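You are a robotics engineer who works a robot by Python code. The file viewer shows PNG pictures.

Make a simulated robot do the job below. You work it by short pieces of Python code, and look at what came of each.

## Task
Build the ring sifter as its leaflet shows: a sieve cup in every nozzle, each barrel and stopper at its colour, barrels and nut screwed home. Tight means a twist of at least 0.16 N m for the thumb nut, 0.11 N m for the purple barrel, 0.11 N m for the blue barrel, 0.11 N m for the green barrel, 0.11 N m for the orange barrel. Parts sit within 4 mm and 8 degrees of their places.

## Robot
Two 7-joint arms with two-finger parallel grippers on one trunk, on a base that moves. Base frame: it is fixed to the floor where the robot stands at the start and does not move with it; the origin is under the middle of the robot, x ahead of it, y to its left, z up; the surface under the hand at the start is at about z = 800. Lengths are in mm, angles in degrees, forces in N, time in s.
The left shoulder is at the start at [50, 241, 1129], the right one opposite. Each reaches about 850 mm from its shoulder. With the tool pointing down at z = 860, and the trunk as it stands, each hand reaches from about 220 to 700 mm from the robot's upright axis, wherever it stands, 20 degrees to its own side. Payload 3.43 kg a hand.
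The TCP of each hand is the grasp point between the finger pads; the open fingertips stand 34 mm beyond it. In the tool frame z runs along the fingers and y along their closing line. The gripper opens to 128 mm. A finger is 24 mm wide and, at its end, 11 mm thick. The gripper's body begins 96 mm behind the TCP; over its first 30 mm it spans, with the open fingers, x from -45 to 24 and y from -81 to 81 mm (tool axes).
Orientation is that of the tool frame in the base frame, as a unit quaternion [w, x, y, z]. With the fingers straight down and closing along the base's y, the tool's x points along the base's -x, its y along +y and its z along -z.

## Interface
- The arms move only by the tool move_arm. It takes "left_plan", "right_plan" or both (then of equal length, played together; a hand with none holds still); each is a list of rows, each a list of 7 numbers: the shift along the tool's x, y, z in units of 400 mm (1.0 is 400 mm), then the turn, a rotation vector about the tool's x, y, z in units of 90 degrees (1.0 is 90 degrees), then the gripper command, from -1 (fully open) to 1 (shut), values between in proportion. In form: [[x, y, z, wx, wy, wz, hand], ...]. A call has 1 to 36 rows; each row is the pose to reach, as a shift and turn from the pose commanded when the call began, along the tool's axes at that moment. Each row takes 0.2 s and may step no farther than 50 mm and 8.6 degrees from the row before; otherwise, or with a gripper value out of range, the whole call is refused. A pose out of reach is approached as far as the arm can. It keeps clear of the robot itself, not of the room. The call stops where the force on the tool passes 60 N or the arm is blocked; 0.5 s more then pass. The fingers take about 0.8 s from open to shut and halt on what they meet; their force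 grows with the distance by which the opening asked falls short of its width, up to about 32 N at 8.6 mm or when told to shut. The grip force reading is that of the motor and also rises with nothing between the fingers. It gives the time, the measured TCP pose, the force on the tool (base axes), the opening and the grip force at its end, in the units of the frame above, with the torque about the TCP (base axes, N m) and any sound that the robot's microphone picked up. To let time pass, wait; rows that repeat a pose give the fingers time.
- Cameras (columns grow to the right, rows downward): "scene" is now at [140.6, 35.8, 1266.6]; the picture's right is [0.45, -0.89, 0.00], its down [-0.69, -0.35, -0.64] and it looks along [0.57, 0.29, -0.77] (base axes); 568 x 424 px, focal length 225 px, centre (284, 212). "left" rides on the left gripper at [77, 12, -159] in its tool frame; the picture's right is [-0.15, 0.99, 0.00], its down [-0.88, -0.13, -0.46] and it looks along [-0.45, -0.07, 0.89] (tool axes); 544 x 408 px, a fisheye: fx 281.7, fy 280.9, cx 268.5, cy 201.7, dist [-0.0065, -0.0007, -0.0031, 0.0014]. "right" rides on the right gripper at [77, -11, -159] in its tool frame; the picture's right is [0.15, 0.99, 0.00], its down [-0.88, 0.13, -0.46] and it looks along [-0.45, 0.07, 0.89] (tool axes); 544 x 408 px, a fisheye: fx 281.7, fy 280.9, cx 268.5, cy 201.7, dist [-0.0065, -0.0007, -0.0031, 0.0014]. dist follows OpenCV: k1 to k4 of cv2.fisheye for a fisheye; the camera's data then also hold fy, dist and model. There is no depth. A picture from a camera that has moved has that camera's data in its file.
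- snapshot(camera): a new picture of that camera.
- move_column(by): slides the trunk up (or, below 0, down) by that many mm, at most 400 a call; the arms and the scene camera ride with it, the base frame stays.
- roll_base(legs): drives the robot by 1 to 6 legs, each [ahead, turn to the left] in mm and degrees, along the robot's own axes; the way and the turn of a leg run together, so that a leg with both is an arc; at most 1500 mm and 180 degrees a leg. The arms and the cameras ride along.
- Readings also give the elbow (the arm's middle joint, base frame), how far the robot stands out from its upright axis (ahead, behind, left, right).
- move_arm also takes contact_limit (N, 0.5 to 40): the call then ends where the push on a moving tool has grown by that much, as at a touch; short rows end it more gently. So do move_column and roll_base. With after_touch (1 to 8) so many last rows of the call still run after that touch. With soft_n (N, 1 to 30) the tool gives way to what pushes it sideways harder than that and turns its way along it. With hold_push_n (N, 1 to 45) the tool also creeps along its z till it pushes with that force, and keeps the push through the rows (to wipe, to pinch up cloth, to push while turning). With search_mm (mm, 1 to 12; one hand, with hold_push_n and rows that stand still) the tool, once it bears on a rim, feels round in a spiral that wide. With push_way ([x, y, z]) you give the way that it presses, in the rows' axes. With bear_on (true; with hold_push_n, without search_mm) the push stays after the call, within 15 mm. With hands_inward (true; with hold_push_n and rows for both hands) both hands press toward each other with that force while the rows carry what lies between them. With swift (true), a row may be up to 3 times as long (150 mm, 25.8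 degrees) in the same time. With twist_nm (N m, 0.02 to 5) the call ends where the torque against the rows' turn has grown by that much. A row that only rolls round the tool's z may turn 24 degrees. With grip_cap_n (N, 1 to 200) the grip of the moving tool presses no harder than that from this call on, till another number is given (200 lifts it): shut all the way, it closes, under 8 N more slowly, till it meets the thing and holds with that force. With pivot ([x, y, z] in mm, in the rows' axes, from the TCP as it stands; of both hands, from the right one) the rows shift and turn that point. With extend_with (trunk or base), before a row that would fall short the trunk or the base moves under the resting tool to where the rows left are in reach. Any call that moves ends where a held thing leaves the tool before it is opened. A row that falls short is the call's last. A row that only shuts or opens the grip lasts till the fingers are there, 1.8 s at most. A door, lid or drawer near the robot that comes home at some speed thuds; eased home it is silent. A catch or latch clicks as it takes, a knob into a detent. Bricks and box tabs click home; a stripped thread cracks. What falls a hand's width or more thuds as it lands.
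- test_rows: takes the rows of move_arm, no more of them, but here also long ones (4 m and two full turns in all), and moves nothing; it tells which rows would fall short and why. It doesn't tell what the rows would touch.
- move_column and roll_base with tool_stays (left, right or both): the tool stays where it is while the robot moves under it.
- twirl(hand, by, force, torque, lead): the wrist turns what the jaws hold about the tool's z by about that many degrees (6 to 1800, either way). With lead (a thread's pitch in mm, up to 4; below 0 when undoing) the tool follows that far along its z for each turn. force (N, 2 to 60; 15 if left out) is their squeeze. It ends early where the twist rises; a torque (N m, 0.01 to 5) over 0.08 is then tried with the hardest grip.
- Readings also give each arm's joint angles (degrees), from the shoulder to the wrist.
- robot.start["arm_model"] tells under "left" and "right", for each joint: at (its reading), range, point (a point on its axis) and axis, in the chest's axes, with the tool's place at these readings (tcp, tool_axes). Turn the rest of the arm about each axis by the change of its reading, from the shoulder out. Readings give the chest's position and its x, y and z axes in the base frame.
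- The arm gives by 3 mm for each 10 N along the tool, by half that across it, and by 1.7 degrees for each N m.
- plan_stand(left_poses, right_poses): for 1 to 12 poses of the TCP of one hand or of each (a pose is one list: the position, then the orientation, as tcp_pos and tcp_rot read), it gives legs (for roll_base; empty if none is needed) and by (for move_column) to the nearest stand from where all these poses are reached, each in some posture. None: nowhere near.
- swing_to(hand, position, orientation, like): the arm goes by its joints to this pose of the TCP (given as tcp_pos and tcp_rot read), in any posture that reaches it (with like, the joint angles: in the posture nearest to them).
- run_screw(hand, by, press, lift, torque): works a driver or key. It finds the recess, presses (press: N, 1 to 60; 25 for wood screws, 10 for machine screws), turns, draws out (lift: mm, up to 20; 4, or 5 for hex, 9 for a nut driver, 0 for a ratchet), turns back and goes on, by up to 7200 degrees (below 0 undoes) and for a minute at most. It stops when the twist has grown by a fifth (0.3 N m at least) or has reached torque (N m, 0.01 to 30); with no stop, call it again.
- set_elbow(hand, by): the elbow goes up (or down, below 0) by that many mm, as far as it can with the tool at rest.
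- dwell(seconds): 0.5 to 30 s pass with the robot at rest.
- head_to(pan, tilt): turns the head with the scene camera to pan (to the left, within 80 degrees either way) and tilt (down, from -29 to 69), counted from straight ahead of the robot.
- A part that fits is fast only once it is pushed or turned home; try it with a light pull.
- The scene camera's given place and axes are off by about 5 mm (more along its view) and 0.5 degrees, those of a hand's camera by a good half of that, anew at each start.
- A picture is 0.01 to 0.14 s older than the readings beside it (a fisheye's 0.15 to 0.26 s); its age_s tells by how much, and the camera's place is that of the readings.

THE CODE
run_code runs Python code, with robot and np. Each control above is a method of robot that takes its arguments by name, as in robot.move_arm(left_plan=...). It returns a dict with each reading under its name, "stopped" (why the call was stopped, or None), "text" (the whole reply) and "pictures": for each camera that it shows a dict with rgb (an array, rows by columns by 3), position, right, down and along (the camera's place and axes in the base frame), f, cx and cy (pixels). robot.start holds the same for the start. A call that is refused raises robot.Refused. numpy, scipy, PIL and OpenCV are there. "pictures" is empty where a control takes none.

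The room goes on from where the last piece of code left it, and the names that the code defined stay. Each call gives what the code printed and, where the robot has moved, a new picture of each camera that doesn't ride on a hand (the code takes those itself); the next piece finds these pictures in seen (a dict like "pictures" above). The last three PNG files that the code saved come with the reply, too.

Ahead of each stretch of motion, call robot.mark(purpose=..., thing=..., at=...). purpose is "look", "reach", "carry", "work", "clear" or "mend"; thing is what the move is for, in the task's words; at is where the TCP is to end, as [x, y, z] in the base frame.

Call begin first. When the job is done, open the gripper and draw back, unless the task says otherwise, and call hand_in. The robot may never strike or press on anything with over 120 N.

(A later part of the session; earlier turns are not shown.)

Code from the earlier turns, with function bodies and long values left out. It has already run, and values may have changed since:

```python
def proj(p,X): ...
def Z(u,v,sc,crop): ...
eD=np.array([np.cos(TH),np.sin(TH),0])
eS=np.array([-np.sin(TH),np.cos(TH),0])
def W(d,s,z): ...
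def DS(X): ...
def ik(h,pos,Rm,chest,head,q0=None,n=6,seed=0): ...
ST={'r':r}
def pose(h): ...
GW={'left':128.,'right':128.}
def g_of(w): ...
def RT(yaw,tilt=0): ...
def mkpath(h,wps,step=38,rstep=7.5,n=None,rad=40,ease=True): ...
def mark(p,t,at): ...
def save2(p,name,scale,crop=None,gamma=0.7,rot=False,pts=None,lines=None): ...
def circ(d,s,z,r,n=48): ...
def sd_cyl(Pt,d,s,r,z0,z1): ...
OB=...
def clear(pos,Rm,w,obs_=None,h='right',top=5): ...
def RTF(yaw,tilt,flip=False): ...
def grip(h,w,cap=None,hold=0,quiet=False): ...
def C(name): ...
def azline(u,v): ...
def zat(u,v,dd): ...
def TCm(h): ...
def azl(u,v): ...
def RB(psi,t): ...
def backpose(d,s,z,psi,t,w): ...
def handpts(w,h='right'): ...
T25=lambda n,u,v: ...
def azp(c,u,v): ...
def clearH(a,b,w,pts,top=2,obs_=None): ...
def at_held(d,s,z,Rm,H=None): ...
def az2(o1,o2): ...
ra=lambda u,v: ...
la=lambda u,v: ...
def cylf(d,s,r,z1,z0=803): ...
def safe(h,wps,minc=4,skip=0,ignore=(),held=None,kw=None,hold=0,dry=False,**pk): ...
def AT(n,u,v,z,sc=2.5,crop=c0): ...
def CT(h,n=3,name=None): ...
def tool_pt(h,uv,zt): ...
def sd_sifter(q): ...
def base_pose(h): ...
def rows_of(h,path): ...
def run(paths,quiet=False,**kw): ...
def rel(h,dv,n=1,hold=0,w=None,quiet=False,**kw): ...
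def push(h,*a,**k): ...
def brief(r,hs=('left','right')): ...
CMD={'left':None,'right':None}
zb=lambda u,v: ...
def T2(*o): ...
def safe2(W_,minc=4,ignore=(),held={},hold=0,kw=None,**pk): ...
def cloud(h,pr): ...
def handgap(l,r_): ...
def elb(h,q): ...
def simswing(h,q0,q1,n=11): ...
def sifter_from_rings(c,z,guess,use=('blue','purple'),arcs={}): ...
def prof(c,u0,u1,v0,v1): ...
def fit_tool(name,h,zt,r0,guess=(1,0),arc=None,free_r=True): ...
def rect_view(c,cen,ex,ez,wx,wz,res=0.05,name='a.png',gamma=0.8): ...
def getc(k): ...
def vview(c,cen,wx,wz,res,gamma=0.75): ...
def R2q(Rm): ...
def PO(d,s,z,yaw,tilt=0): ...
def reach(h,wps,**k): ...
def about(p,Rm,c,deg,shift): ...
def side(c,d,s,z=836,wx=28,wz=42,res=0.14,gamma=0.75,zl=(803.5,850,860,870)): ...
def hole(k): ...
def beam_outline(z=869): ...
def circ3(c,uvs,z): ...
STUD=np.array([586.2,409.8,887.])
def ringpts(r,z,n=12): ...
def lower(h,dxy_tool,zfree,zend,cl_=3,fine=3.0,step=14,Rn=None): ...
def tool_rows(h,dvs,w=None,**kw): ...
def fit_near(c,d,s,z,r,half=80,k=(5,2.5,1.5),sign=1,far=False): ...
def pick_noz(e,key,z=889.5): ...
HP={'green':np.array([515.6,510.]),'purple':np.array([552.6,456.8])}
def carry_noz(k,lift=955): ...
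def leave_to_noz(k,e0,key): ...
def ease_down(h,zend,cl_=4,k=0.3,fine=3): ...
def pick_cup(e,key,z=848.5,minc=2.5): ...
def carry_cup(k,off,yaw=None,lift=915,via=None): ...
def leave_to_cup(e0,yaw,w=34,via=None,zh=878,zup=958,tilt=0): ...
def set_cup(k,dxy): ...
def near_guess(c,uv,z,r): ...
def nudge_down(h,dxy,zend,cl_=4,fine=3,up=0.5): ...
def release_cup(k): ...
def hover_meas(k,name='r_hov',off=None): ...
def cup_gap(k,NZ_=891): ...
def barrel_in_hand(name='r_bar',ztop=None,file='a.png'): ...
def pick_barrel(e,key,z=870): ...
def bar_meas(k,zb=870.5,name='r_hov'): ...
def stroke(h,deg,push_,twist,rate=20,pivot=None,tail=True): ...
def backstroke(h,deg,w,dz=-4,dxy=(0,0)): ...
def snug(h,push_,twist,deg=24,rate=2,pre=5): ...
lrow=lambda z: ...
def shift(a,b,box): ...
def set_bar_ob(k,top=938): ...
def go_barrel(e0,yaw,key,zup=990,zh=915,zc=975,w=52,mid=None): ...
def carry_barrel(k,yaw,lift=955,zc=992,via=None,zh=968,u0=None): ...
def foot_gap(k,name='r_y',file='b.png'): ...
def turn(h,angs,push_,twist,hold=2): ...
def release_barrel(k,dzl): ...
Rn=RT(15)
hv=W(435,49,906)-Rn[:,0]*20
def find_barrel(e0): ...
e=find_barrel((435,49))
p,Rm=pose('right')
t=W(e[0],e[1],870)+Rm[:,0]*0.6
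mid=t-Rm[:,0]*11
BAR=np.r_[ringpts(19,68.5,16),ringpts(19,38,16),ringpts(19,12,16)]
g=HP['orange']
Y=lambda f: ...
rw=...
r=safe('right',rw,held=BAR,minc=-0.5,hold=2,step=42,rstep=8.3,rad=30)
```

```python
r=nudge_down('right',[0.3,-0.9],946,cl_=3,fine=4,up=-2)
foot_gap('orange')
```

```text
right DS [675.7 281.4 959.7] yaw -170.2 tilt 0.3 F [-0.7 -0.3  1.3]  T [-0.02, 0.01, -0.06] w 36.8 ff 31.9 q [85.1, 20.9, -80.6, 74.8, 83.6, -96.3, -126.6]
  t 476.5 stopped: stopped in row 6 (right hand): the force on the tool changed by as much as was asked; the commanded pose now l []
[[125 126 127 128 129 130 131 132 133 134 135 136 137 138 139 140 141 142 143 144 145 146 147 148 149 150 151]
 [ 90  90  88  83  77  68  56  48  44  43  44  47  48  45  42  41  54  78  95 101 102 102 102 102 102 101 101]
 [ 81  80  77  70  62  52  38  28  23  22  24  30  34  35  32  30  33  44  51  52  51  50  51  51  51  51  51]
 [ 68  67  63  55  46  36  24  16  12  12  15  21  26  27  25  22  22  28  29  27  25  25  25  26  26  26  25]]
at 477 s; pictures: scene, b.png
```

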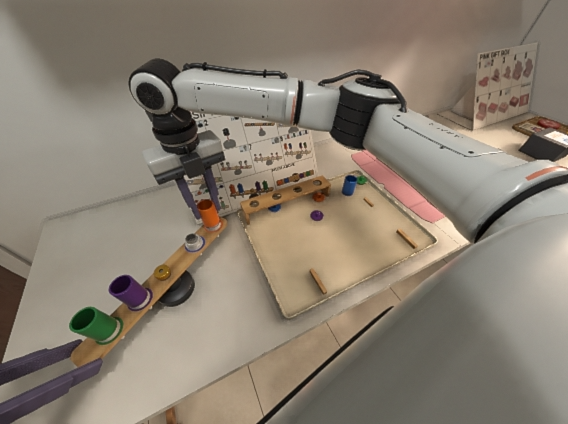

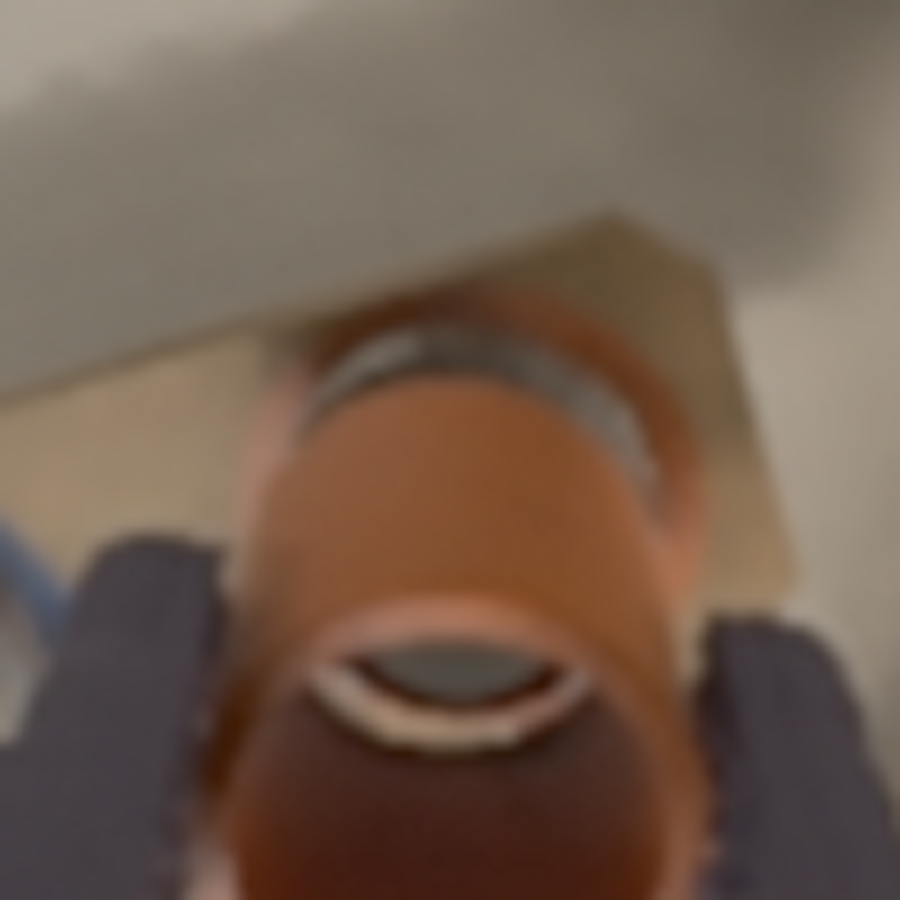

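```python
c=CT('right',16,'r_y'); p,Rm=pose('right'); zf=p[2]-68.3
for nm,uv,z,r_,sg in (('foot',(455,376),zf,19,0),('collar foot',(460,325),zf-18,19,0),('ring',(460,283),zf-18,23,0)):
    g_=near_guess(c,Z(*uv,9,(215,100)),z,r_); e_,q=fit_near(c,g_[0],g_[1],z,r_,half=62,k=(2,1.3,1.0),sign=sg); print(nm,q,(Rm.T@(W(*e_)-p)).round(2))
    if nm=='foot': e1=e_
    if nm=='collar foot': e2=e_
save2(c,'b.png',12,crop=(225,120,305,195),gamma=0.6,lines=[circ(*e1,19),circ(*e2,19),circ(e2[0],e2[1],zf,16),circ(e2[0],e2[1],zf+8,12)])
```

```text
foot (21, 21, 0.35) [-0.44 -0.29 68.3 ]
collar foot (20, 20, 0.42) [ 0.31  0.51 86.3 ]
ring (18, 19, 0.27) [ 0.17  1.3  86.3 ]
at 477 s; pictures: b.png
```

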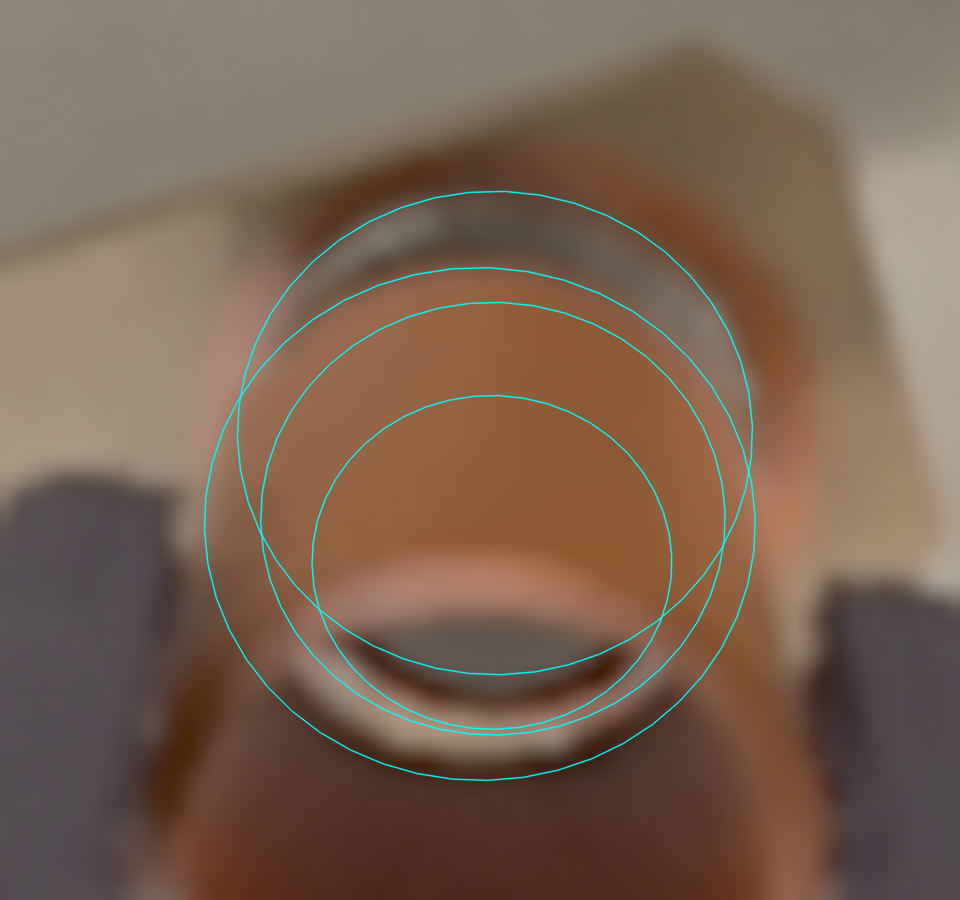

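```python
r=nudge_down('right',[1.2,1.2],949,cl_=4,fine=3,up=0.8)
foot_gap('orange')
```

```text
right DS [677.4 279.3 955.1] yaw -170.2 tilt 0.2 F [ 0.1 -0.1  0.8]  T [0.03, -0.02, -0.01] w 36.8 ff 31.7 q [84.6, 21.1, -80.6, 74.7, 83.2, -96.0, -126.9]
  t 478.0 stopped: stopped in row 5 (right hand): the force on the tool changed by as much as was asked; the commanded pose now l []
[[125 126 127 128 129 130 131 132 133 134 135 136 137 138 139 140 141 142 143 144 145 146 147 148 149 150 151]
 [ 91  91  90  88  83  76  68  58  50  48  47  43  45  58  70  70  65  74  88  94  97  98  98  98  98  98  98]
 [ 82  82  80  76  68  60  50  39  29  23  21  18  24  42  57  57  44  42  44  45  46  47  47  48  48  48  48]
 [ 69  68  67  61  53  44  34  24  15  10   8   7  13  31  47  46  31  24  21  20  20  21  22  22  22  23  23]]
at 478 s; pictures: scene, b.png
```

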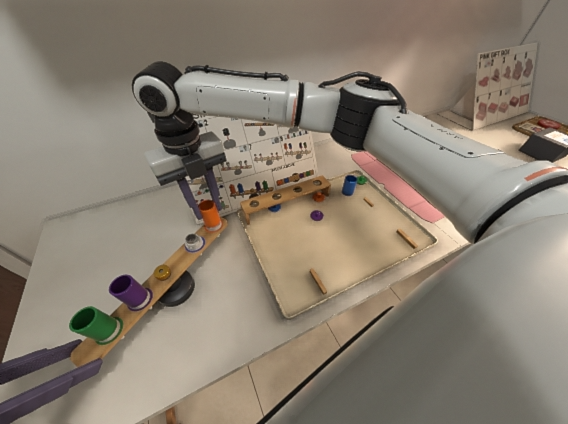

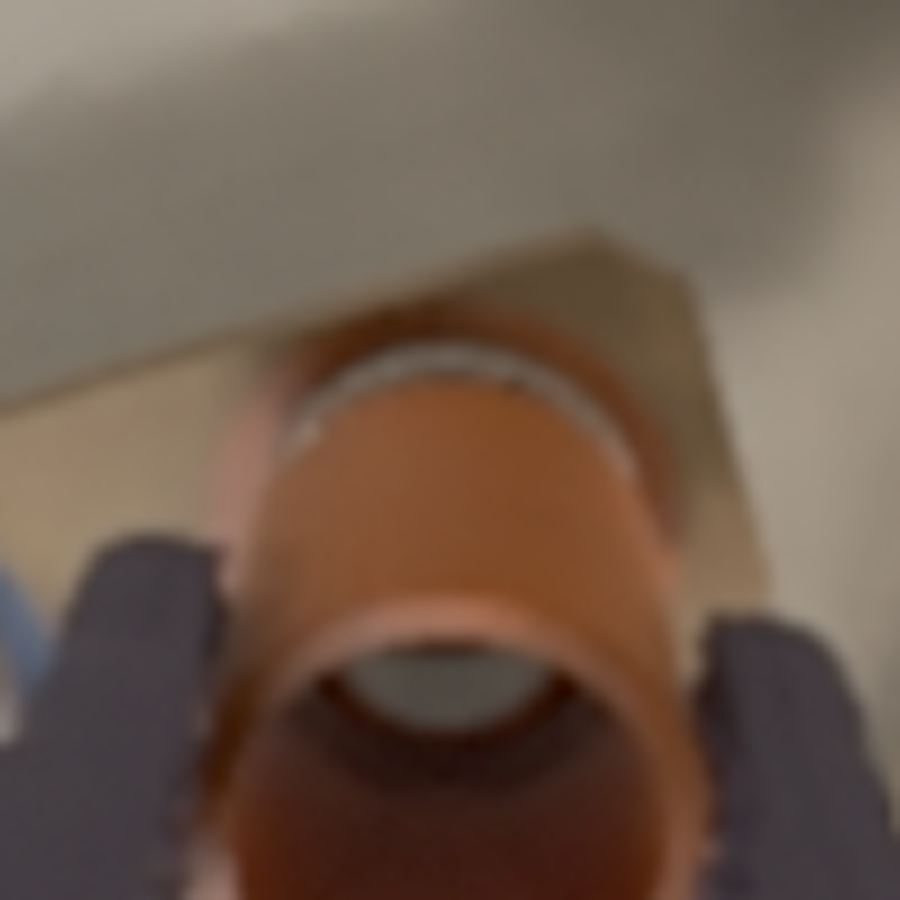

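```python
mark('work','orange barrel',pose('right')[0]-[0,0,4])
r=stroke('right',288,10,0.16)
assert not r['stopped']
r=backstroke('right',288,47,dz=-5.5)
ob,of=barrel_in_hand('r_b2',ztop=11.0)
```

```text
left DS [477.6 561.5 891.5] yaw -54.9 tilt 39.0 F [1.2 0.2 5.8]  T [0.02, 0.07, -0.02] w 47.2 ff 31.7 q [4.0, 53.2, -10.0, 124.3, 76.2, -72.5, -31.4]
right DS [676.3 280.  949.3] yaw -98.1 tilt 0.3 F [ 0.8 -0.5  9.4]  T [0.1, 0.04, 0.02] w 36.8 ff 31.8 q [67.7, 14.4, -52.5, 74.7, 58.9, -111.9, 155.0]
  t 482.3 stopped:  []
rolled 282 rows 19
None
right DS [677.1 281.1 949.6] yaw -169.6 tilt 0.3 F [-0.3  0.5 -1.1]  T [0.01, 0.0, 0.05] w 46.5 ff 0.1 q [83.5, 20.8, -79.3, 74.6, 81.8, -96.6, -127.5]
  t 487.0 stopped:  []
top near/far [-0.58  0.43 11.  ] (32, 32, 0.22) [-1.17  0.32 11.  ] (28, 28, 0.16)
foot [ 1.84 -0.48 66.99] (22, 22, 0.28)
at 487 s; pictures: scene, a.png
```

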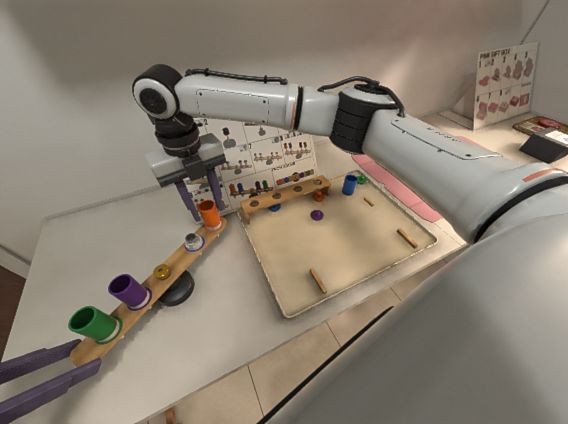

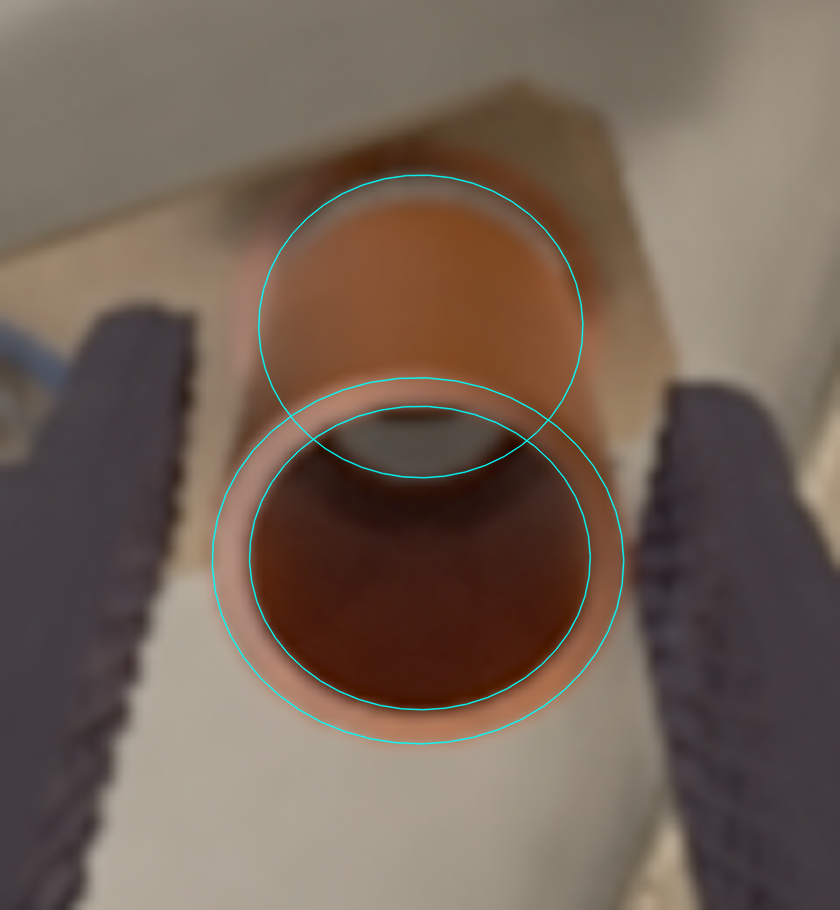

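```python
def finish(h,dxy,push_=26,twist=0.17):
    r=robot.move_arm(right_plan=[[dxy[0]/400,dxy[1]/400,0,0,0,0,g_of(42)],[dxy[0]/400,dxy[1]/400,0,0,0,0,1]]); ST['r']=r; GW['right']=0
    j0=r['right_joint angles'][6]
    a=[0,6,18,38,60,82,104,126,148,168,186,200,210,218]+list(np.arange(222,262,3))+[264,268,272,276,280,284]
    r=turn('right',a,push_,twist,hold=1); print('rolled',r['right_joint angles'][6]-j0); return r
r=finish('right',(-0.3,0.3))
```

```text
left DS [478.3 563.  895.8] yaw -54.9 tilt 39.8 F [-1.5 -1.6  0.3]  T [-0.12, 0.04, -0.08] w 47.2 ff 31.8 q [3.8, 53.6, -8.8, 124.8, 77.4, -72.5, -31.4]
right DS [677.3 279.  941. ] yaw -55.6 tilt 0.3 F [-0.9 -0.3  4.2]  T [0.02, 0.1, 0.01] w 37.7 ff 31.8 q [68.1, 15.4, -54.6, 74.5, 60.3, -110.1, 113.0]
  t 495.3 stopped: stopped in row 24 (right hand): the torque grew by the amount asked; the commanded pose is now the measured on []
rows 35 stopped in row 24 (right hand): the torque grew by the amount asked; the commanded pose is now the measured one
rolled 240.0
at 495 s; pictures: scene
```

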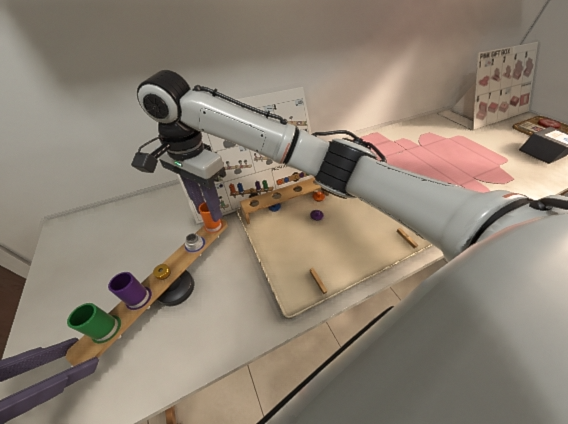

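```python
def release_barrel(k,dzl,rise=8):
    mark('clear',k+' barrel',pose('right')[0]+[0,0,45])
    pl,Rl=pose('left'); up=Rl.T@np.array([0,0,1.0]); lrow=lambda z:[float(x*z/400) for x in up]+[0,0,0,1]
    r=robot.move_arm(right_plan=[[0,0,0,0,0,0,g_of(50)],[0,0,-rise/800,0,0,0,g_of(50)],[0,0,-rise/400,0,0,0,g_of(50)]],left_plan=[lrow(0),lrow(dzl/2),lrow(dzl)])
    ST['r']=r; GW['right']=50; CMD['right']=CMD['left']=None; brief(r); set_bar_ob(k,940)
release_barrel('orange',-7.5,rise=16)
e=go_barrel((685,-153),68,'bbar',zup=992,mid=W(660,60,985))
```

```text
left DS [478.8 562.2 888.4] yaw -54.9 tilt 40.1 F [-1.7  0.8  0.4]  T [-0.2, -0.14, -0.09] w 47.2 ff 32.0 q [2.6, 53.2, -8.9, 124.2, 76.9, -71.2, -32.6]
right DS [678.3 279.1 955.5] yaw -55.6 tilt 0.2 F [-0.  -0.2  0.2]  T [-0.01, 0.01, -0.04] w 49.8 ff 0.1 q [71.3, 16.5, -57.4, 74.6, 64.4, -109.6, 114.3]
  t 497.1 stopped:  []
clear (10.5, 'fR', 'no', 1) rows 17 
right DS [ 687.2 -153.5  913.9] yaw 68.3 tilt 0.3 F [0.5 0.2 1.1] [0.02, 0.09, -0.39] T [0.03, -0.04, 0.01] w 51.9 ff 0.0 q [70.0, 68.5, -67.9, 71.0, 82.1, -91.1, -57.0]
  t 501.0 stopped:  []
(array([ 685.1, -153.5,  859.5]), (25, 26, 0.33)) (array([ 685.2, -153.9,  859.5]), (28, 28, 0.13))
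at 501 s; pictures: scene, c.png
```

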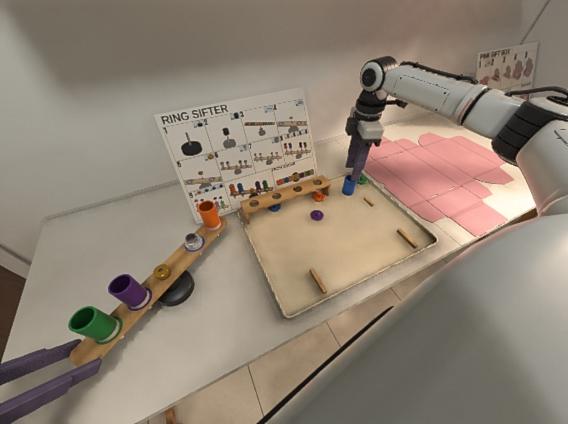

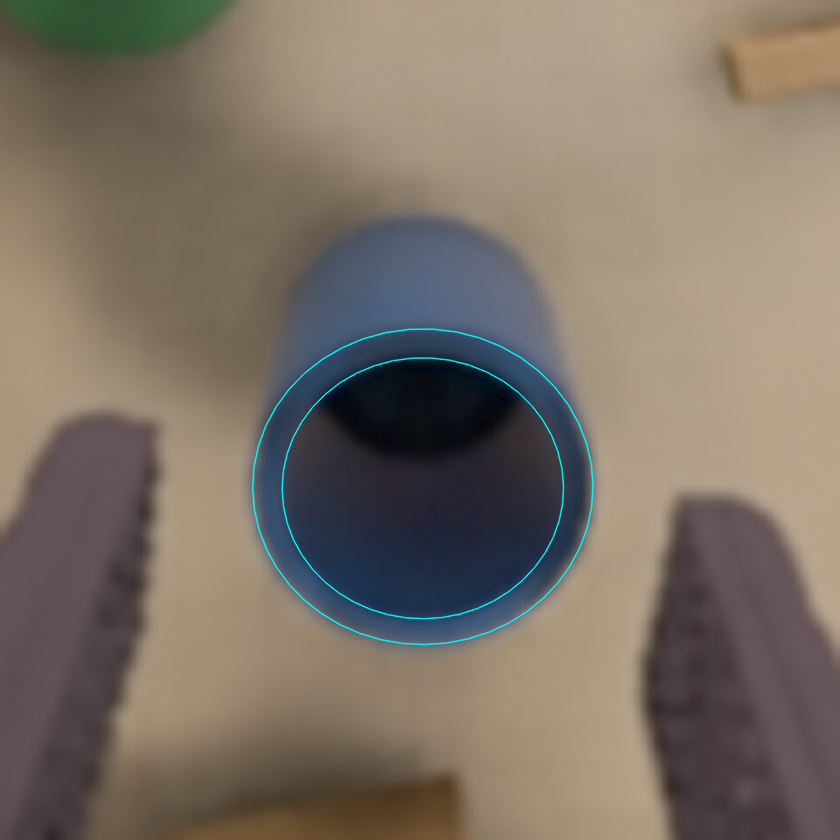

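```python
ob,of=pick_barrel(e,'bbar')
BAR=np.r_[ringpts(19,67,16),ringpts(19,38,16),ringpts(19,11,16)]
p=DS(pose('right')[0]); g=HP['blue']; Y=lambda f:RT(68+(198-68)*f)
rw=[(W(p[0],p[1],950),Y(0.05),0),(W(640,60,985),Y(0.42),0),(W(590,275,990),Y(0.8),0),(W(g[0]-10,g[1]-3,990),Y(0.96),0),(W(*g,970),Y(1),0)]
mark('carry','blue barrel',W(*g,955))
r=safe('right',rw,held=BAR,minc=-0.5,hold=2,step=44,rstep=8.3,rad=30)
offH=bar_meas('blue',zb=872)
```

```text
clear (7.1, 'fR', 'bbar', 2) rows 5 
right DS [ 684.  -154.   871.6] yaw 68.1 tilt 0.3 F [ 0.1 -0.8  0.3]  T [-0.01, -0.01, 0.04] w 51.9 ff 0.0 q [64.9, 68.1, -68.6, 70.4, 82.1, -85.2, -56.9]
  t 502.3 stopped:  []
right DS [ 683.8 -154.1  871.9] yaw 68.1 tilt 0.1 F [ 1.   0.3 -0.1] [0.13, -0.14, 0.18] T [0.02, 0.04, -0.01] w 37.6 ff 31.9 q [64.9, 68.2, -68.6, 70.6, 82.1, -85.2, -56.9]
  t 503.5 stopped:  []
top near/far [ 0.64  0.13 12.4 ] (21, 23, 0.19) [ 0.64  0.13 12.4 ] (27, 28, 0.18)
foot [ 0.24 -0.47 68.4 ] (22, 22, 0.13)
clear (8.6, 'held', 'floor', 0) rows 19 
right DS [639.  335.3 968.7] yaw -162.1 tilt 0.3 F [ 1.  -0.4 -0.5] [0.11, 0.02, -0.53] T [0.03, 0.03, 0.02] w 37.6 ff 32.3 q [85.3, 14.5, -78.9, 77.0, 83.1, -98.4, -126.2]
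  t 507.9 stopped:  []
ring [637.6 333.4 872. ] (21, 21, 0.24) [-2.37  1.5  96.69]
collar foot (19, 21, 0.33) [-1.84  0.99 96.69]
at 508 s; pictures: scene, a.png, b.png
```

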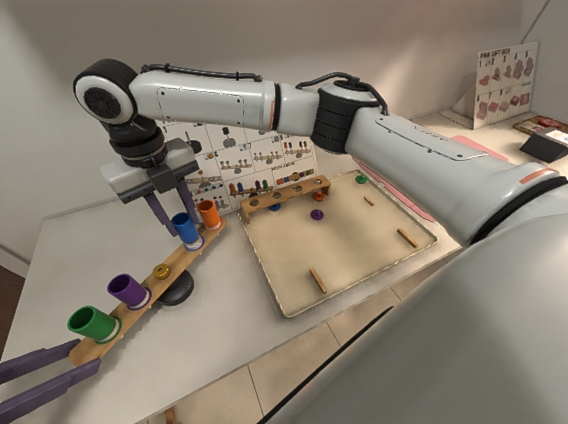

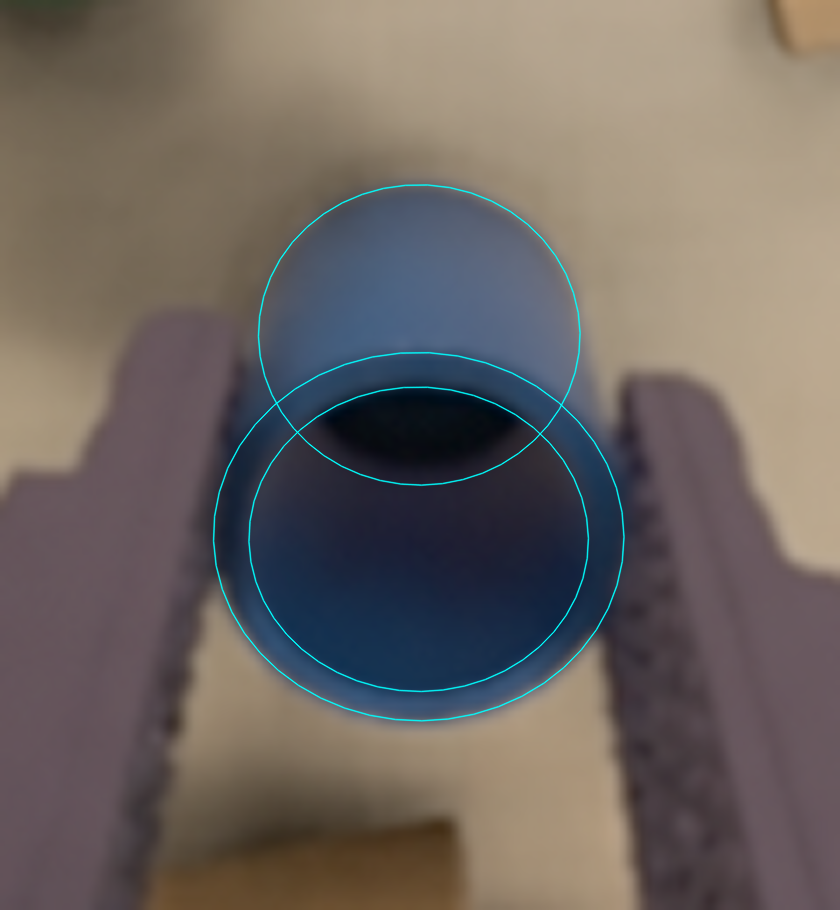

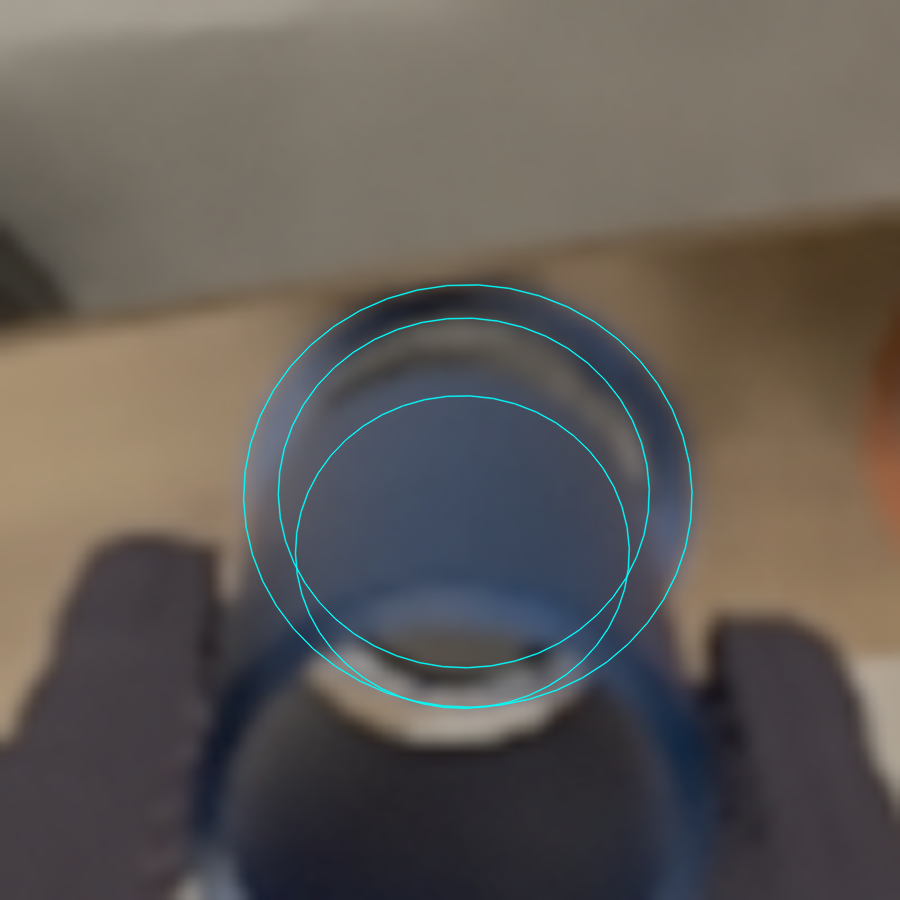

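```python
r=nudge_down('right',[-0.8,1.7],946,cl_=3,fine=4,up=-2)
foot_gap('blue')
```

```text
right DS [636.2 335.  953.9] yaw -162.2 tilt 0.2 F [0.7 0.5 0.7]  T [-0.01, -0.05, -0.01] w 37.6 ff 32.2 q [83.7, 14.9, -79.4, 77.7, 82.0, -97.3, -126.0]
  t 509.8 stopped: stopped in row 7 (right hand): the force on the tool changed by as much as was asked; the commanded pose now l []
[[125 126 127 128 129 130 131 132 133 134 135 136 137 138 139 140 141 142 143 144 145 146 147 148 149 150 151]
 [ 92  92  92  91  89  83  69  46  25  15  12  20  41  61  74  72  56  40  35  35  34  35  36  36  36  36  36]
 [ 84  84  83  80  74  67  54  37  22  16  15  22  40  58  70  70  58  47  44  45  46  46  46  47  47  47  47]
 [ 73  72  70  65  57  50  41  30  24  23  22  25  40  54  65  69  64  60  62  64  65  66  66  66  66  66  66]]
at 510 s; pictures: scene, b.png
```

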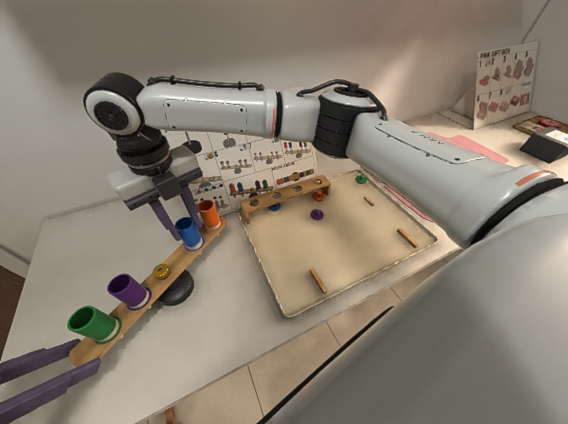

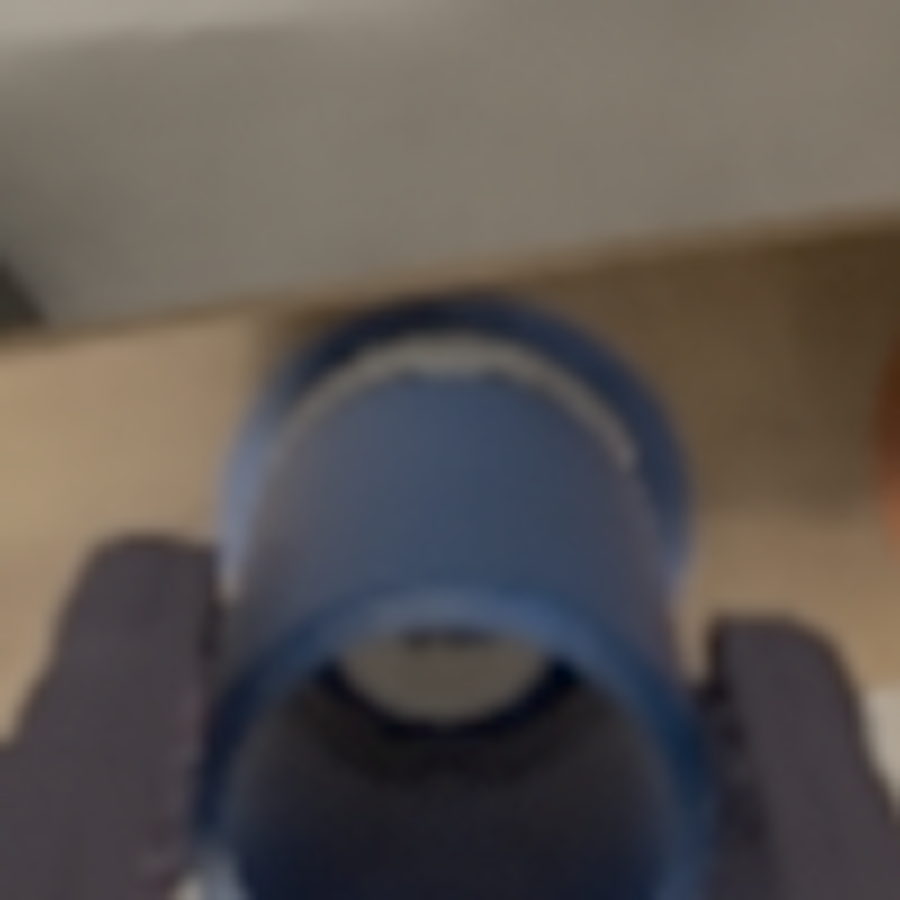

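```python
mark('work','blue barrel',pose('right')[0]-[0,0,4])
r=stroke('right',288,10,0.16,pivot=[0.4,0,0])
assert not r['stopped']
r=backstroke('right',288,47,dz=-5.5,dxy=(0.4,0))
ob,of=barrel_in_hand('r_b2',ztop=11.0)
```

```text
left DS [478.5 560.9 889.1] yaw -54.8 tilt 39.7 F [ 1.4 -1.   3.2]  T [0.04, 0.05, 0.03] w 47.2 ff 32.1 q [3.2, 53.3, -9.2, 124.6, 76.6, -71.9, -31.6]
right DS [636.6 332.8 950.3] yaw -90.2 tilt 0.3 F [-0.4  0.1  8.9]  T [-0.12, 0.15, 0.04] w 37.6 ff 32.5 q [64.9, 6.4, -49.9, 77.6, 53.7, -116.1, 153.7]
  t 514.0 stopped:  []
rolled 280 rows 19
None
right DS [636.3 332.7 950.5] yaw -162.3 tilt 0.1 F [-0.4 -0.1  0.2]  T [-0.01, -0.03, 0.0] w 46.4 ff 0.0 q [85.5, 15.2, -82.5, 77.6, 84.3, -95.2, -125.7]
  t 518.5 stopped:  []
top near/far [ 1.72 -0.25 11.  ] (27, 27, 0.34) [ 1.53 -0.31 11.  ] (27, 27, 0.11)
foot [ 3.79 -0.84 67.01] (22, 22, 0.24)
at 519 s; pictures: scene, a.png
```

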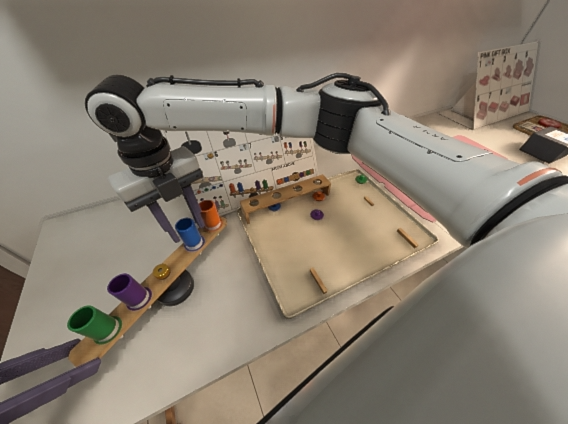

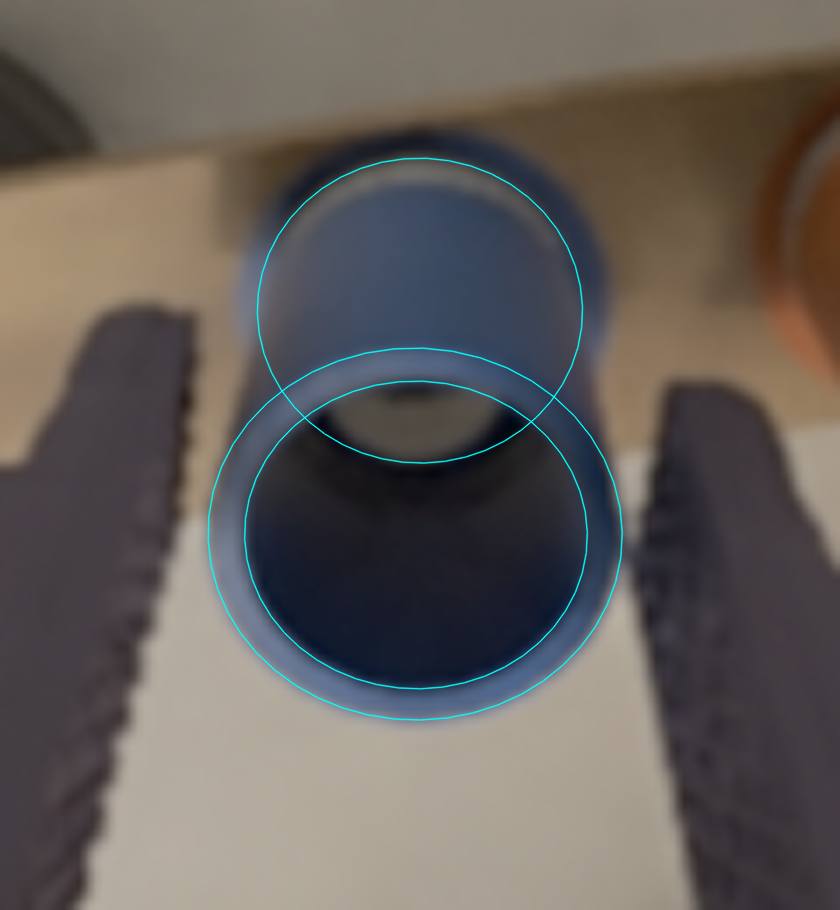

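```python
r=finish('right',(1.3,-0.3))
```

```text
left DS [477.8 562.5 891.9] yaw -55.0 tilt 40.0 F [-2.1 -0.8  1.6]  T [-0.1, -0.06, 0.0] w 47.2 ff 32.5 q [3.4, 53.6, -8.7, 124.7, 77.4, -72.1, -31.6]
right DS [640.7 332.8 946.8] yaw -46.8 tilt 0.5 F [-1.5 -0.6  1.8]  T [-0.09, 0.13, 0.01] w 37.7 ff 32.3 q [71.3, 10.6, -61.4, 77.2, 64.8, -108.8, 114.4]
  t 525.9 stopped: stopped in row 24 (right hand): the torque grew by the amount asked; the commanded pose is now the measured on []
rows 35 stopped in row 24 (right hand): the torque grew by the amount asked; the commanded pose is now the measured one
rolled 240.3
at 526 s; pictures: scene
```

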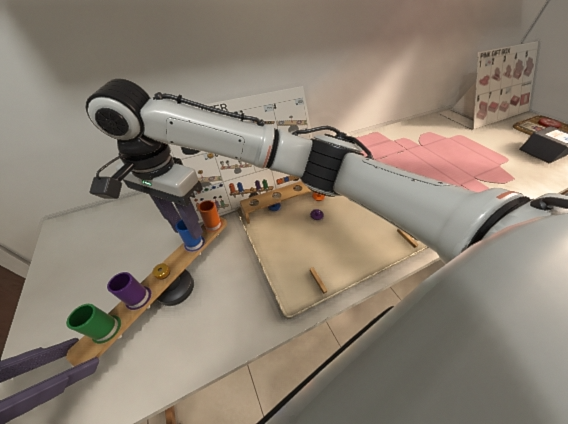

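```python
def cone_sdf(d_,s_,top):
    def f(q):
        rr=np.hypot(q[:,0]-d_,q[:,1]-s_); z=q[:,2]
        prof=np.interp(z,[825,862,872,872.01,top],[2,13,13,19.3,19.3]); a=(rr-prof)*0.96; b=np.maximum(825-z,z-top)
        return np.where((a>0)&(b>0),np.hypot(a,b),np.maximum(a,b))
    return f
for k in HP: OB['n'+k[0]]=cone_sdf(*HP[k],940)
OB['stud']=lambda q:np.minimum(np.minimum(np.minimum(sd_cyl(q,STUD[0],STUD[1],15,800,890),sd_cyl(q,STUD[0],STUD[1],42,800,823)),sd_cyl(q,STUD[0],STUD[1],32,800,828)),sd_cyl(q,STUD[0],STUD[1],19,800,862))
BZ=872
def cone_pose(k,yaw,tilt,zc,past=7,flip=False,c=None):
    """upper edge of the pads crosses the cone's axis at height zc; the leading corner goes 'past' beyond it"""
    Rm=RT(yaw,tilt); c=HP[k] if c is None else c
    lead=W(*c,zc)+Rm[:,2]*past/np.sin(np.radians(tilt))
    return lead-Rm@[-12,0,34],RTF(yaw,tilt,flip)
ch=np.array(ST['r']['chest position']); q0=[40.4,5.8,-83.3,99.4,-11.3,-109.4,95.7]
for k in ('blue','orange','purple','green'):
    for yaw,t,zc in ((35,55,842),(25,55,839),(25,62,843),(15,62,840)):
        pp,Rm=cone_pose(k,yaw,t,zc); ob={n:f for n,f in OB.items() if n!='n'+k[0]}
        print(k,yaw,t,DS(pp),ik('left',pp,Rm,ch,23.6,q0=q0,n=1)[0],clear(pp,Rm,26,ob,'left',2))
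```

```text
blue 35 55 [615.8 319.6 846.8] (np.float64(0.0), array([  45.,  -12.,  -82.,   76.,  -12., -107.,   97.])) [(2.8, 'fL', 'beam'), (2.9, 'fR', 'beam')]
blue 25 55 [613.4 323.8 843.8] (np.float64(0.0), array([  45.,   -5.,  -84.,   86.,  -11., -102.,   92.])) [(2.1, 'fL', 'beam'), (6.4, 'fR', 'beam')]
blue 25 62 [612.5 323.4 844.6] (np.float64(0.0), array([  45.,   -5.,  -89.,   85.,  -17., -103.,   96.])) [(3.1, 'fL', 'beam'), (6.6, 'fR', 'beam')]
blue 15 62 [610.8 328.1 841.6] (np.float64(0.0), array([ 45.,   2., -91.,  94., -16., -96.,  93.])) [(2.7, 'fL', 'beam'), (9.7, 'fR', 'beam')]
orange 35 55 [652.6 264.6 846.8] (np.float64(12.5), array([ 55., -21., -90.,  60.,   3., -99., 104.])) [(3.8, 'fL', 'beam'), (4.0, 'fR', 'beam')]
orange 25 55 [650.2 268.8 843.8] (np.float64(0.0), array([ 48., -17., -83.,  67., -10., -95.,  93.])) [(3.2, 'fL', 'beam'), (7.5, 'fR', 'beam')]
orange 25 62 [649.3 268.4 844.6] (np.float64(0.0), array([ 47., -18., -87.,  65., -16., -95.,  96.])) [(4.0, 'fL', 'beam'), (7.5, 'fR', 'beam')]
orange 15 62 [647.6 273.1 841.6] (np.float64(0.0), array([ 47., -10., -89.,  77., -15., -90.,  92.])) [(3.4, 'fL', 'beam'), (10.7, 'fR', 'beam')]
purple 35 55 [529.6 441.1 846.8] (np.float64(0.0), array([  28.,   11.,  -74.,  112.,  -27., -113.,   85.])) [(-5.6, 'fR', 'stud'), (2.7, 'fL', 'beam')]
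purple 25 55 [527.2 445.3 843.8] (np.float64(0.0), array([  40.,   20.,  -87.,  118.,  -14., -109.,   94.])) [(-5.3, 'fR', 'stud'), (2.1, 'fL', 'beam')]
purple 25 62 [526.3 444.9 844.6] (np.float64(0.0), array([  40.,   20.,  -93.,  116.,  -22., -110.,   97.])) [(-4.9, 'fR', 'stud'), (3.1, 'fL', 'beam')]
purple 15 62 [524.6 449.6 841.6] (np.float64(0.0), array([  41.,   28.,  -96.,  122.,  -23., -100.,   95.])) [(-3.9, 'fR', 'stud'), (2.6, 'fL', 'beam')]
green 35 55 [492.3 494.6 846.8] (np.float64(0.0), array([  24.,   23.,  -74.,  124.,  -28., -113.,   86.])) [(2.6, 'fL', 'beam'), (2.6, 'fR', 'beam')]
green 25 55 [489.9 498.8 843.8] (np.float64(0.0), array([  38.,   32.,  -89.,  129.,  -17., -108.,   96.])) [(2.1, 'fL', 'beam'), (6.1, 'fR', 'beam')]
green 25 62 [489.  498.4 844.6] (np.float64(0.0), array([  37.,   32.,  -95.,  127.,  -26., -109.,   99.])) [(3.0, 'fL', 'beam'), (6.3, 'fR', 'beam')]
green 15 62 [487.3 503.1 841.6] (np.float64(0.0), array([ 39.,  40., -98., 131., -28., -97.,  98.])) [(2.2, 'fL', 'beam'), (9.4, 'fR', 'beam')]
at 526 s; pictures: none, as the robot has not moved
```

```python
pl,Rl=pose('left'); pB,RB=cone_pose('blue',22,60,841.5); fw=np.cos(np.radians(22))*eD+np.sin(np.radians(22))*eS
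pre=pB-fw*48+[0,0,6]
lw=[(pl-Rl[:,2]*48-[0,0,3],Rl,64),(W(432,545,925),RT(-28,44),50),(W(475,410,895),RT(4,53),40),(W(*DS(pre-fw*22)[:2],862),RT(20,59),36),(pre,RB,34)]
GW['left']=64
safe('left',lw,dry=True,skip=1,rad=35,rstep=7.5)
pth=mkpath('left',lw,rad=35); rp_=(*pose('right'),50); print([handgap(b,rp_) for b in pth]); print([clear(*b,None,'left',1)[0] for b in pth])
GW['left']=0
```

```text
clear (3.5, 'fL', 'ng', 8) rows 16 left hand would fall short: row 5, 6, 7, 8, 9, 10, 11, 12, 13, 14, 15, 16 (row 5: joint 4 at its end (1 is at the shoulder); short by 9.0 mm and 4.0 degrees; another posture of the arm reaches the last pose; with extend_with the robot looks for a place from which the rows are in reach)
[240.3, 245.4, 245.3, 237.7, 227.6, 215.1, 199.3, 179.4, 153.6, 128.1, 103.4, 80.7, 66.5, 64.8, 65.5, 64.8]
[(8.0, 'fR', 'beam'), (19.2, 'fL', 'beam'), (25.9, 'fL', 'beam'), (24.6, 'fL', 'beam'), (19.9, 'fL', 'beam'), (15.9, 'fL', 'beam'), (11.7, 'fL', 'beam'), (3.4, 'fL', 'ng'), (15.0, 'fL', 'ng'), (20.6, 'fL', 'beam'), (22.9, 'fL', 'beam'), (24.6, 'fL', 'beam'), (27.0, 'fL', 'beam'), (30.0, 'fL', 'beam'), (23.1, 'fL', 'beam'), (20.9, 'fL', 'beam')]
at 526 s; pictures: scene
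```

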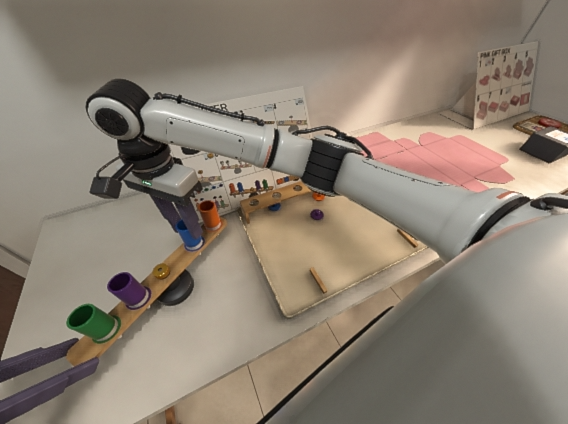

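```python
GW['left']=64
def wd(p,Rm,sh=W(136,539,1189)): return round(float(np.linalg.norm(p-Rm[:,2]*236-sh)))
lw=[(pl-Rl[:,2]*42-[0,0,6],Rl,64),(W(425,570,895),RT(-42,48),44),(W(428,490,868),RT(-14,56),36),(W(490,385,862),RT(8,58),34),(W(*DS(pre-fw*20)[:2],856),RT(20,60),34),(pre,RB,34)]
safe('left',lw,dry=True,skip=1,rad=30,rstep=7.5)
pth=mkpath('left',lw,rad=30); print([wd(b[0],b[1]) for b in pth]); print([clear(*b,None,'left',1)[0] for b in pth])
GW['left']=0
```

```text
clear (-5.2, 'fL', 'beam', 5) rows 16 left hand would fall short: row 6, 7, 8, 9, 10, 11, 12, 13, 14 (row 6: joint 4 at its end (1 is at the shoulder); short by 15.0 mm and 5.0 degrees; another posture of the arm reaches the last pose; with extend_with the robot looks for a place from which the rows are in reach)
[310, 295, 271, 251, 231, 218, 212, 218, 232, 259, 296, 335, 376, 419, 443, 450]
[(8.0, 'fR', 'beam'), (16.3, 'fL', 'beam'), (14.8, 'fL', 'beam'), (8.3, 'fL', 'beam'), (-1.9, 'fL', 'beam'), (-4.6, 'fL', 'beam'), (5.3, 'fL', 'beam'), (13.3, 'fL', 'beam'), (17.0, 'fL', 'beam'), (20.3, 'fL', 'beam'), (24.0, 'fL', 'beam'), (26.7, 'fL', 'beam'), (21.4, 'fL', 'stud'), (29.3, 'fL', 'floor'), (24.8, 'fL', 'beam'), (20.9, 'fL', 'beam')]
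at 526 s; pictures: scene
```

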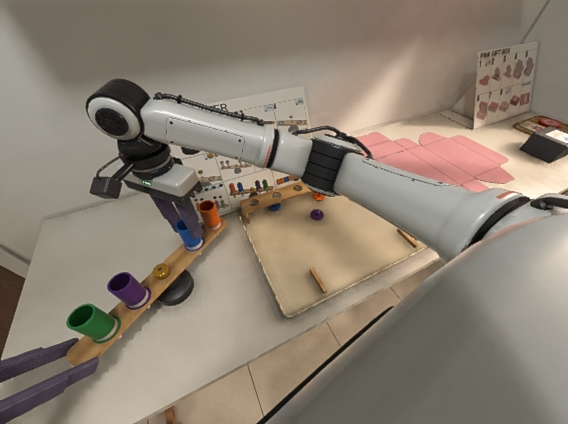

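```python
GW['left']=64
lw=[(pl-Rl[:,2]*45+[0,0,6],Rl,64),(W(490,565,990),RT(-42,36),50),(W(528,490,995),RT(-14,36),40),(W(515,400,965),RT(6,45),34),(W(*DS(pre-fw*28)[:2],872),RT(19,58),34),(pre,RB,34)]
safe('left',lw,dry=True,skip=1,rad=35,rstep=7.5)
pth=mkpath('left',lw,rad=35); print([wd(b[0],b[1]) for b in pth]); print([clear(*b,None,'left',1)[0] for b in pth]); print([handgap(b,rp_) for b in pth])
GW['left']=0
```

```text
clear (0.6, 'fL', 'np', 10) rows 17 
[310, 300, 284, 273, 262, 255, 254, 253, 249, 254, 274, 302, 338, 379, 420, 442, 450]
[(8.0, 'fR', 'beam'), (32.3, 'fR', 'beam'), (24.1, 'fR', 'ng'), (19.6, 'fR', 'ng'), (16.1, 'fR', 'ng'), (18.2, 'fR', 'ng'), (18.8, 'fL', 'ng'), (15.9, 'fR', 'np'), (10.6, 'fL', 'np'), (1.0, 'fL', 'np'), (8.6, 'fL', 'np'), (29.8, 'fL', 'np'), (30.8, 'fL', 'stud'), (29.1, 'fL', 'beam'), (31.6, 'fL', 'beam'), (21.6, 'fL', 'beam'), (20.9, 'fL', 'beam')]
[238.1, 237.4, 211.8, 180.8, 149.3, 118.1, 88.2, 66.8, 62.9, 69.2, 76.5, 60.0, 43.0, 45.3, 59.5, 63.7, 64.8]
at 526 s; pictures: scene
```

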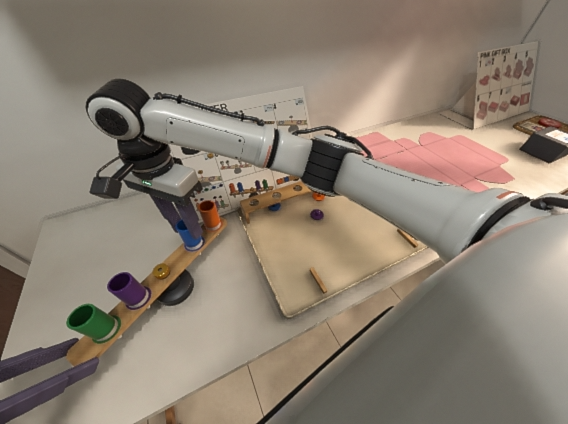

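```python
GW['left']=64
lw=[(pl-Rl[:,2]*45+[0,0,6],Rl,64),(W(488,565,996),RT(-42,36),50),(W(525,490,1003),RT(-14,36),40),(W(508,385,985),RT(6,44),34),(W(*DS(pre-fw*30)[:2],872),RT(19,58),34),(pre,RB,34)]
safe('left',lw,dry=True,skip=1,rad=35,rstep=7.5)
pth=mkpath('left',lw,rad=35); cc=[clear(*b,None,'left',1)[0][0] for b in pth]; gg=[handgap(b,rp_) for b in pth]; print(cc,min(gg)); assert min(cc[1:])>15 and min(gg)>25
GW['left']=0
mark('clear','beam',pre)
up=Rl.T@np.array([0,0,1.0]); lrow=lambda z,g:[float(x*z/400) for x in up]+[0,0,0,g]
r=robot.move_arm(right_plan=[[0,0,0,0,0,0,g_of(50)],[0,0,-3/400,0,0,0,g_of(50)],[0,0,-3/400,0,0,0,g_of(50)]],left_plan=[lrow(0,1),lrow(-3.5,1),lrow(-3.5,g_of(64))])
ST['r']=r; GW['right']=50; GW['left']=64; CMD['right']=CMD['left']=None; brief(r)
mark('reach','blue nozzle',pB)
r=safe('left',lw,skip=1,minc=8,rad=35,rstep=7.5,hold=2)
cl=CT('left',8,'l_cone')
def cone_lines(k,zb=872): return [circ(*HP[k],zb-10,13),circ(*HP[k],zb-47,2),circ(*HP[k],zb,19)]
save2(cl,'a.png',2.2,lines=cone_lines('blue')+cone_lines('orange')+[beam_outline(872),beam_outline(862)])
```

```text
clear (18.9, 'fL', 'np', 9) rows 17 
[8.0, 33.6, 26.0, 24.7, 22.6, 25.2, 26.5, 25.8, 22.3, 19.3, 29.6, 43.1, 42.9, 35.6, 33.4, 22.0, 20.9] 44.4
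left DS [480.6 561.1 887.8] yaw -54.8 tilt 40.1 F [ 0.1  1.2 -0.1]  T [0.01, -0.03, 0.01] w 64.0 ff 0.1 q [3.0, 53.2, -8.9, 124.4, 76.9, -71.5, -32.0]
right DS [641.5 333.9 946. ] yaw -46.5 tilt 0.5 F [0.4 0.1 0.1]  T [-0.03, -0.02, 0.01] w 49.4 ff 0.0 q [72.6, 11.2, -63.3, 77.0, 66.7, -107.5, 114.8]
  t 527.3 stopped:  []
clear (18.2, 'fR', 'beam', 1) rows 17 
left DS [567.4 308.4 849.1] yaw 22.1 tilt 60.1 F [0.5 1.  0.1] [0.07, -0.15, -0.5] T [0.02, 0.02, 0.01] w 34.2 ff 0.1 q [61.4, -7.8, -108.1, 93.5, 7.8, -110.2, 115.5]
  t 531.2 stopped:  []
at 531 s; pictures: scene, a.png
```

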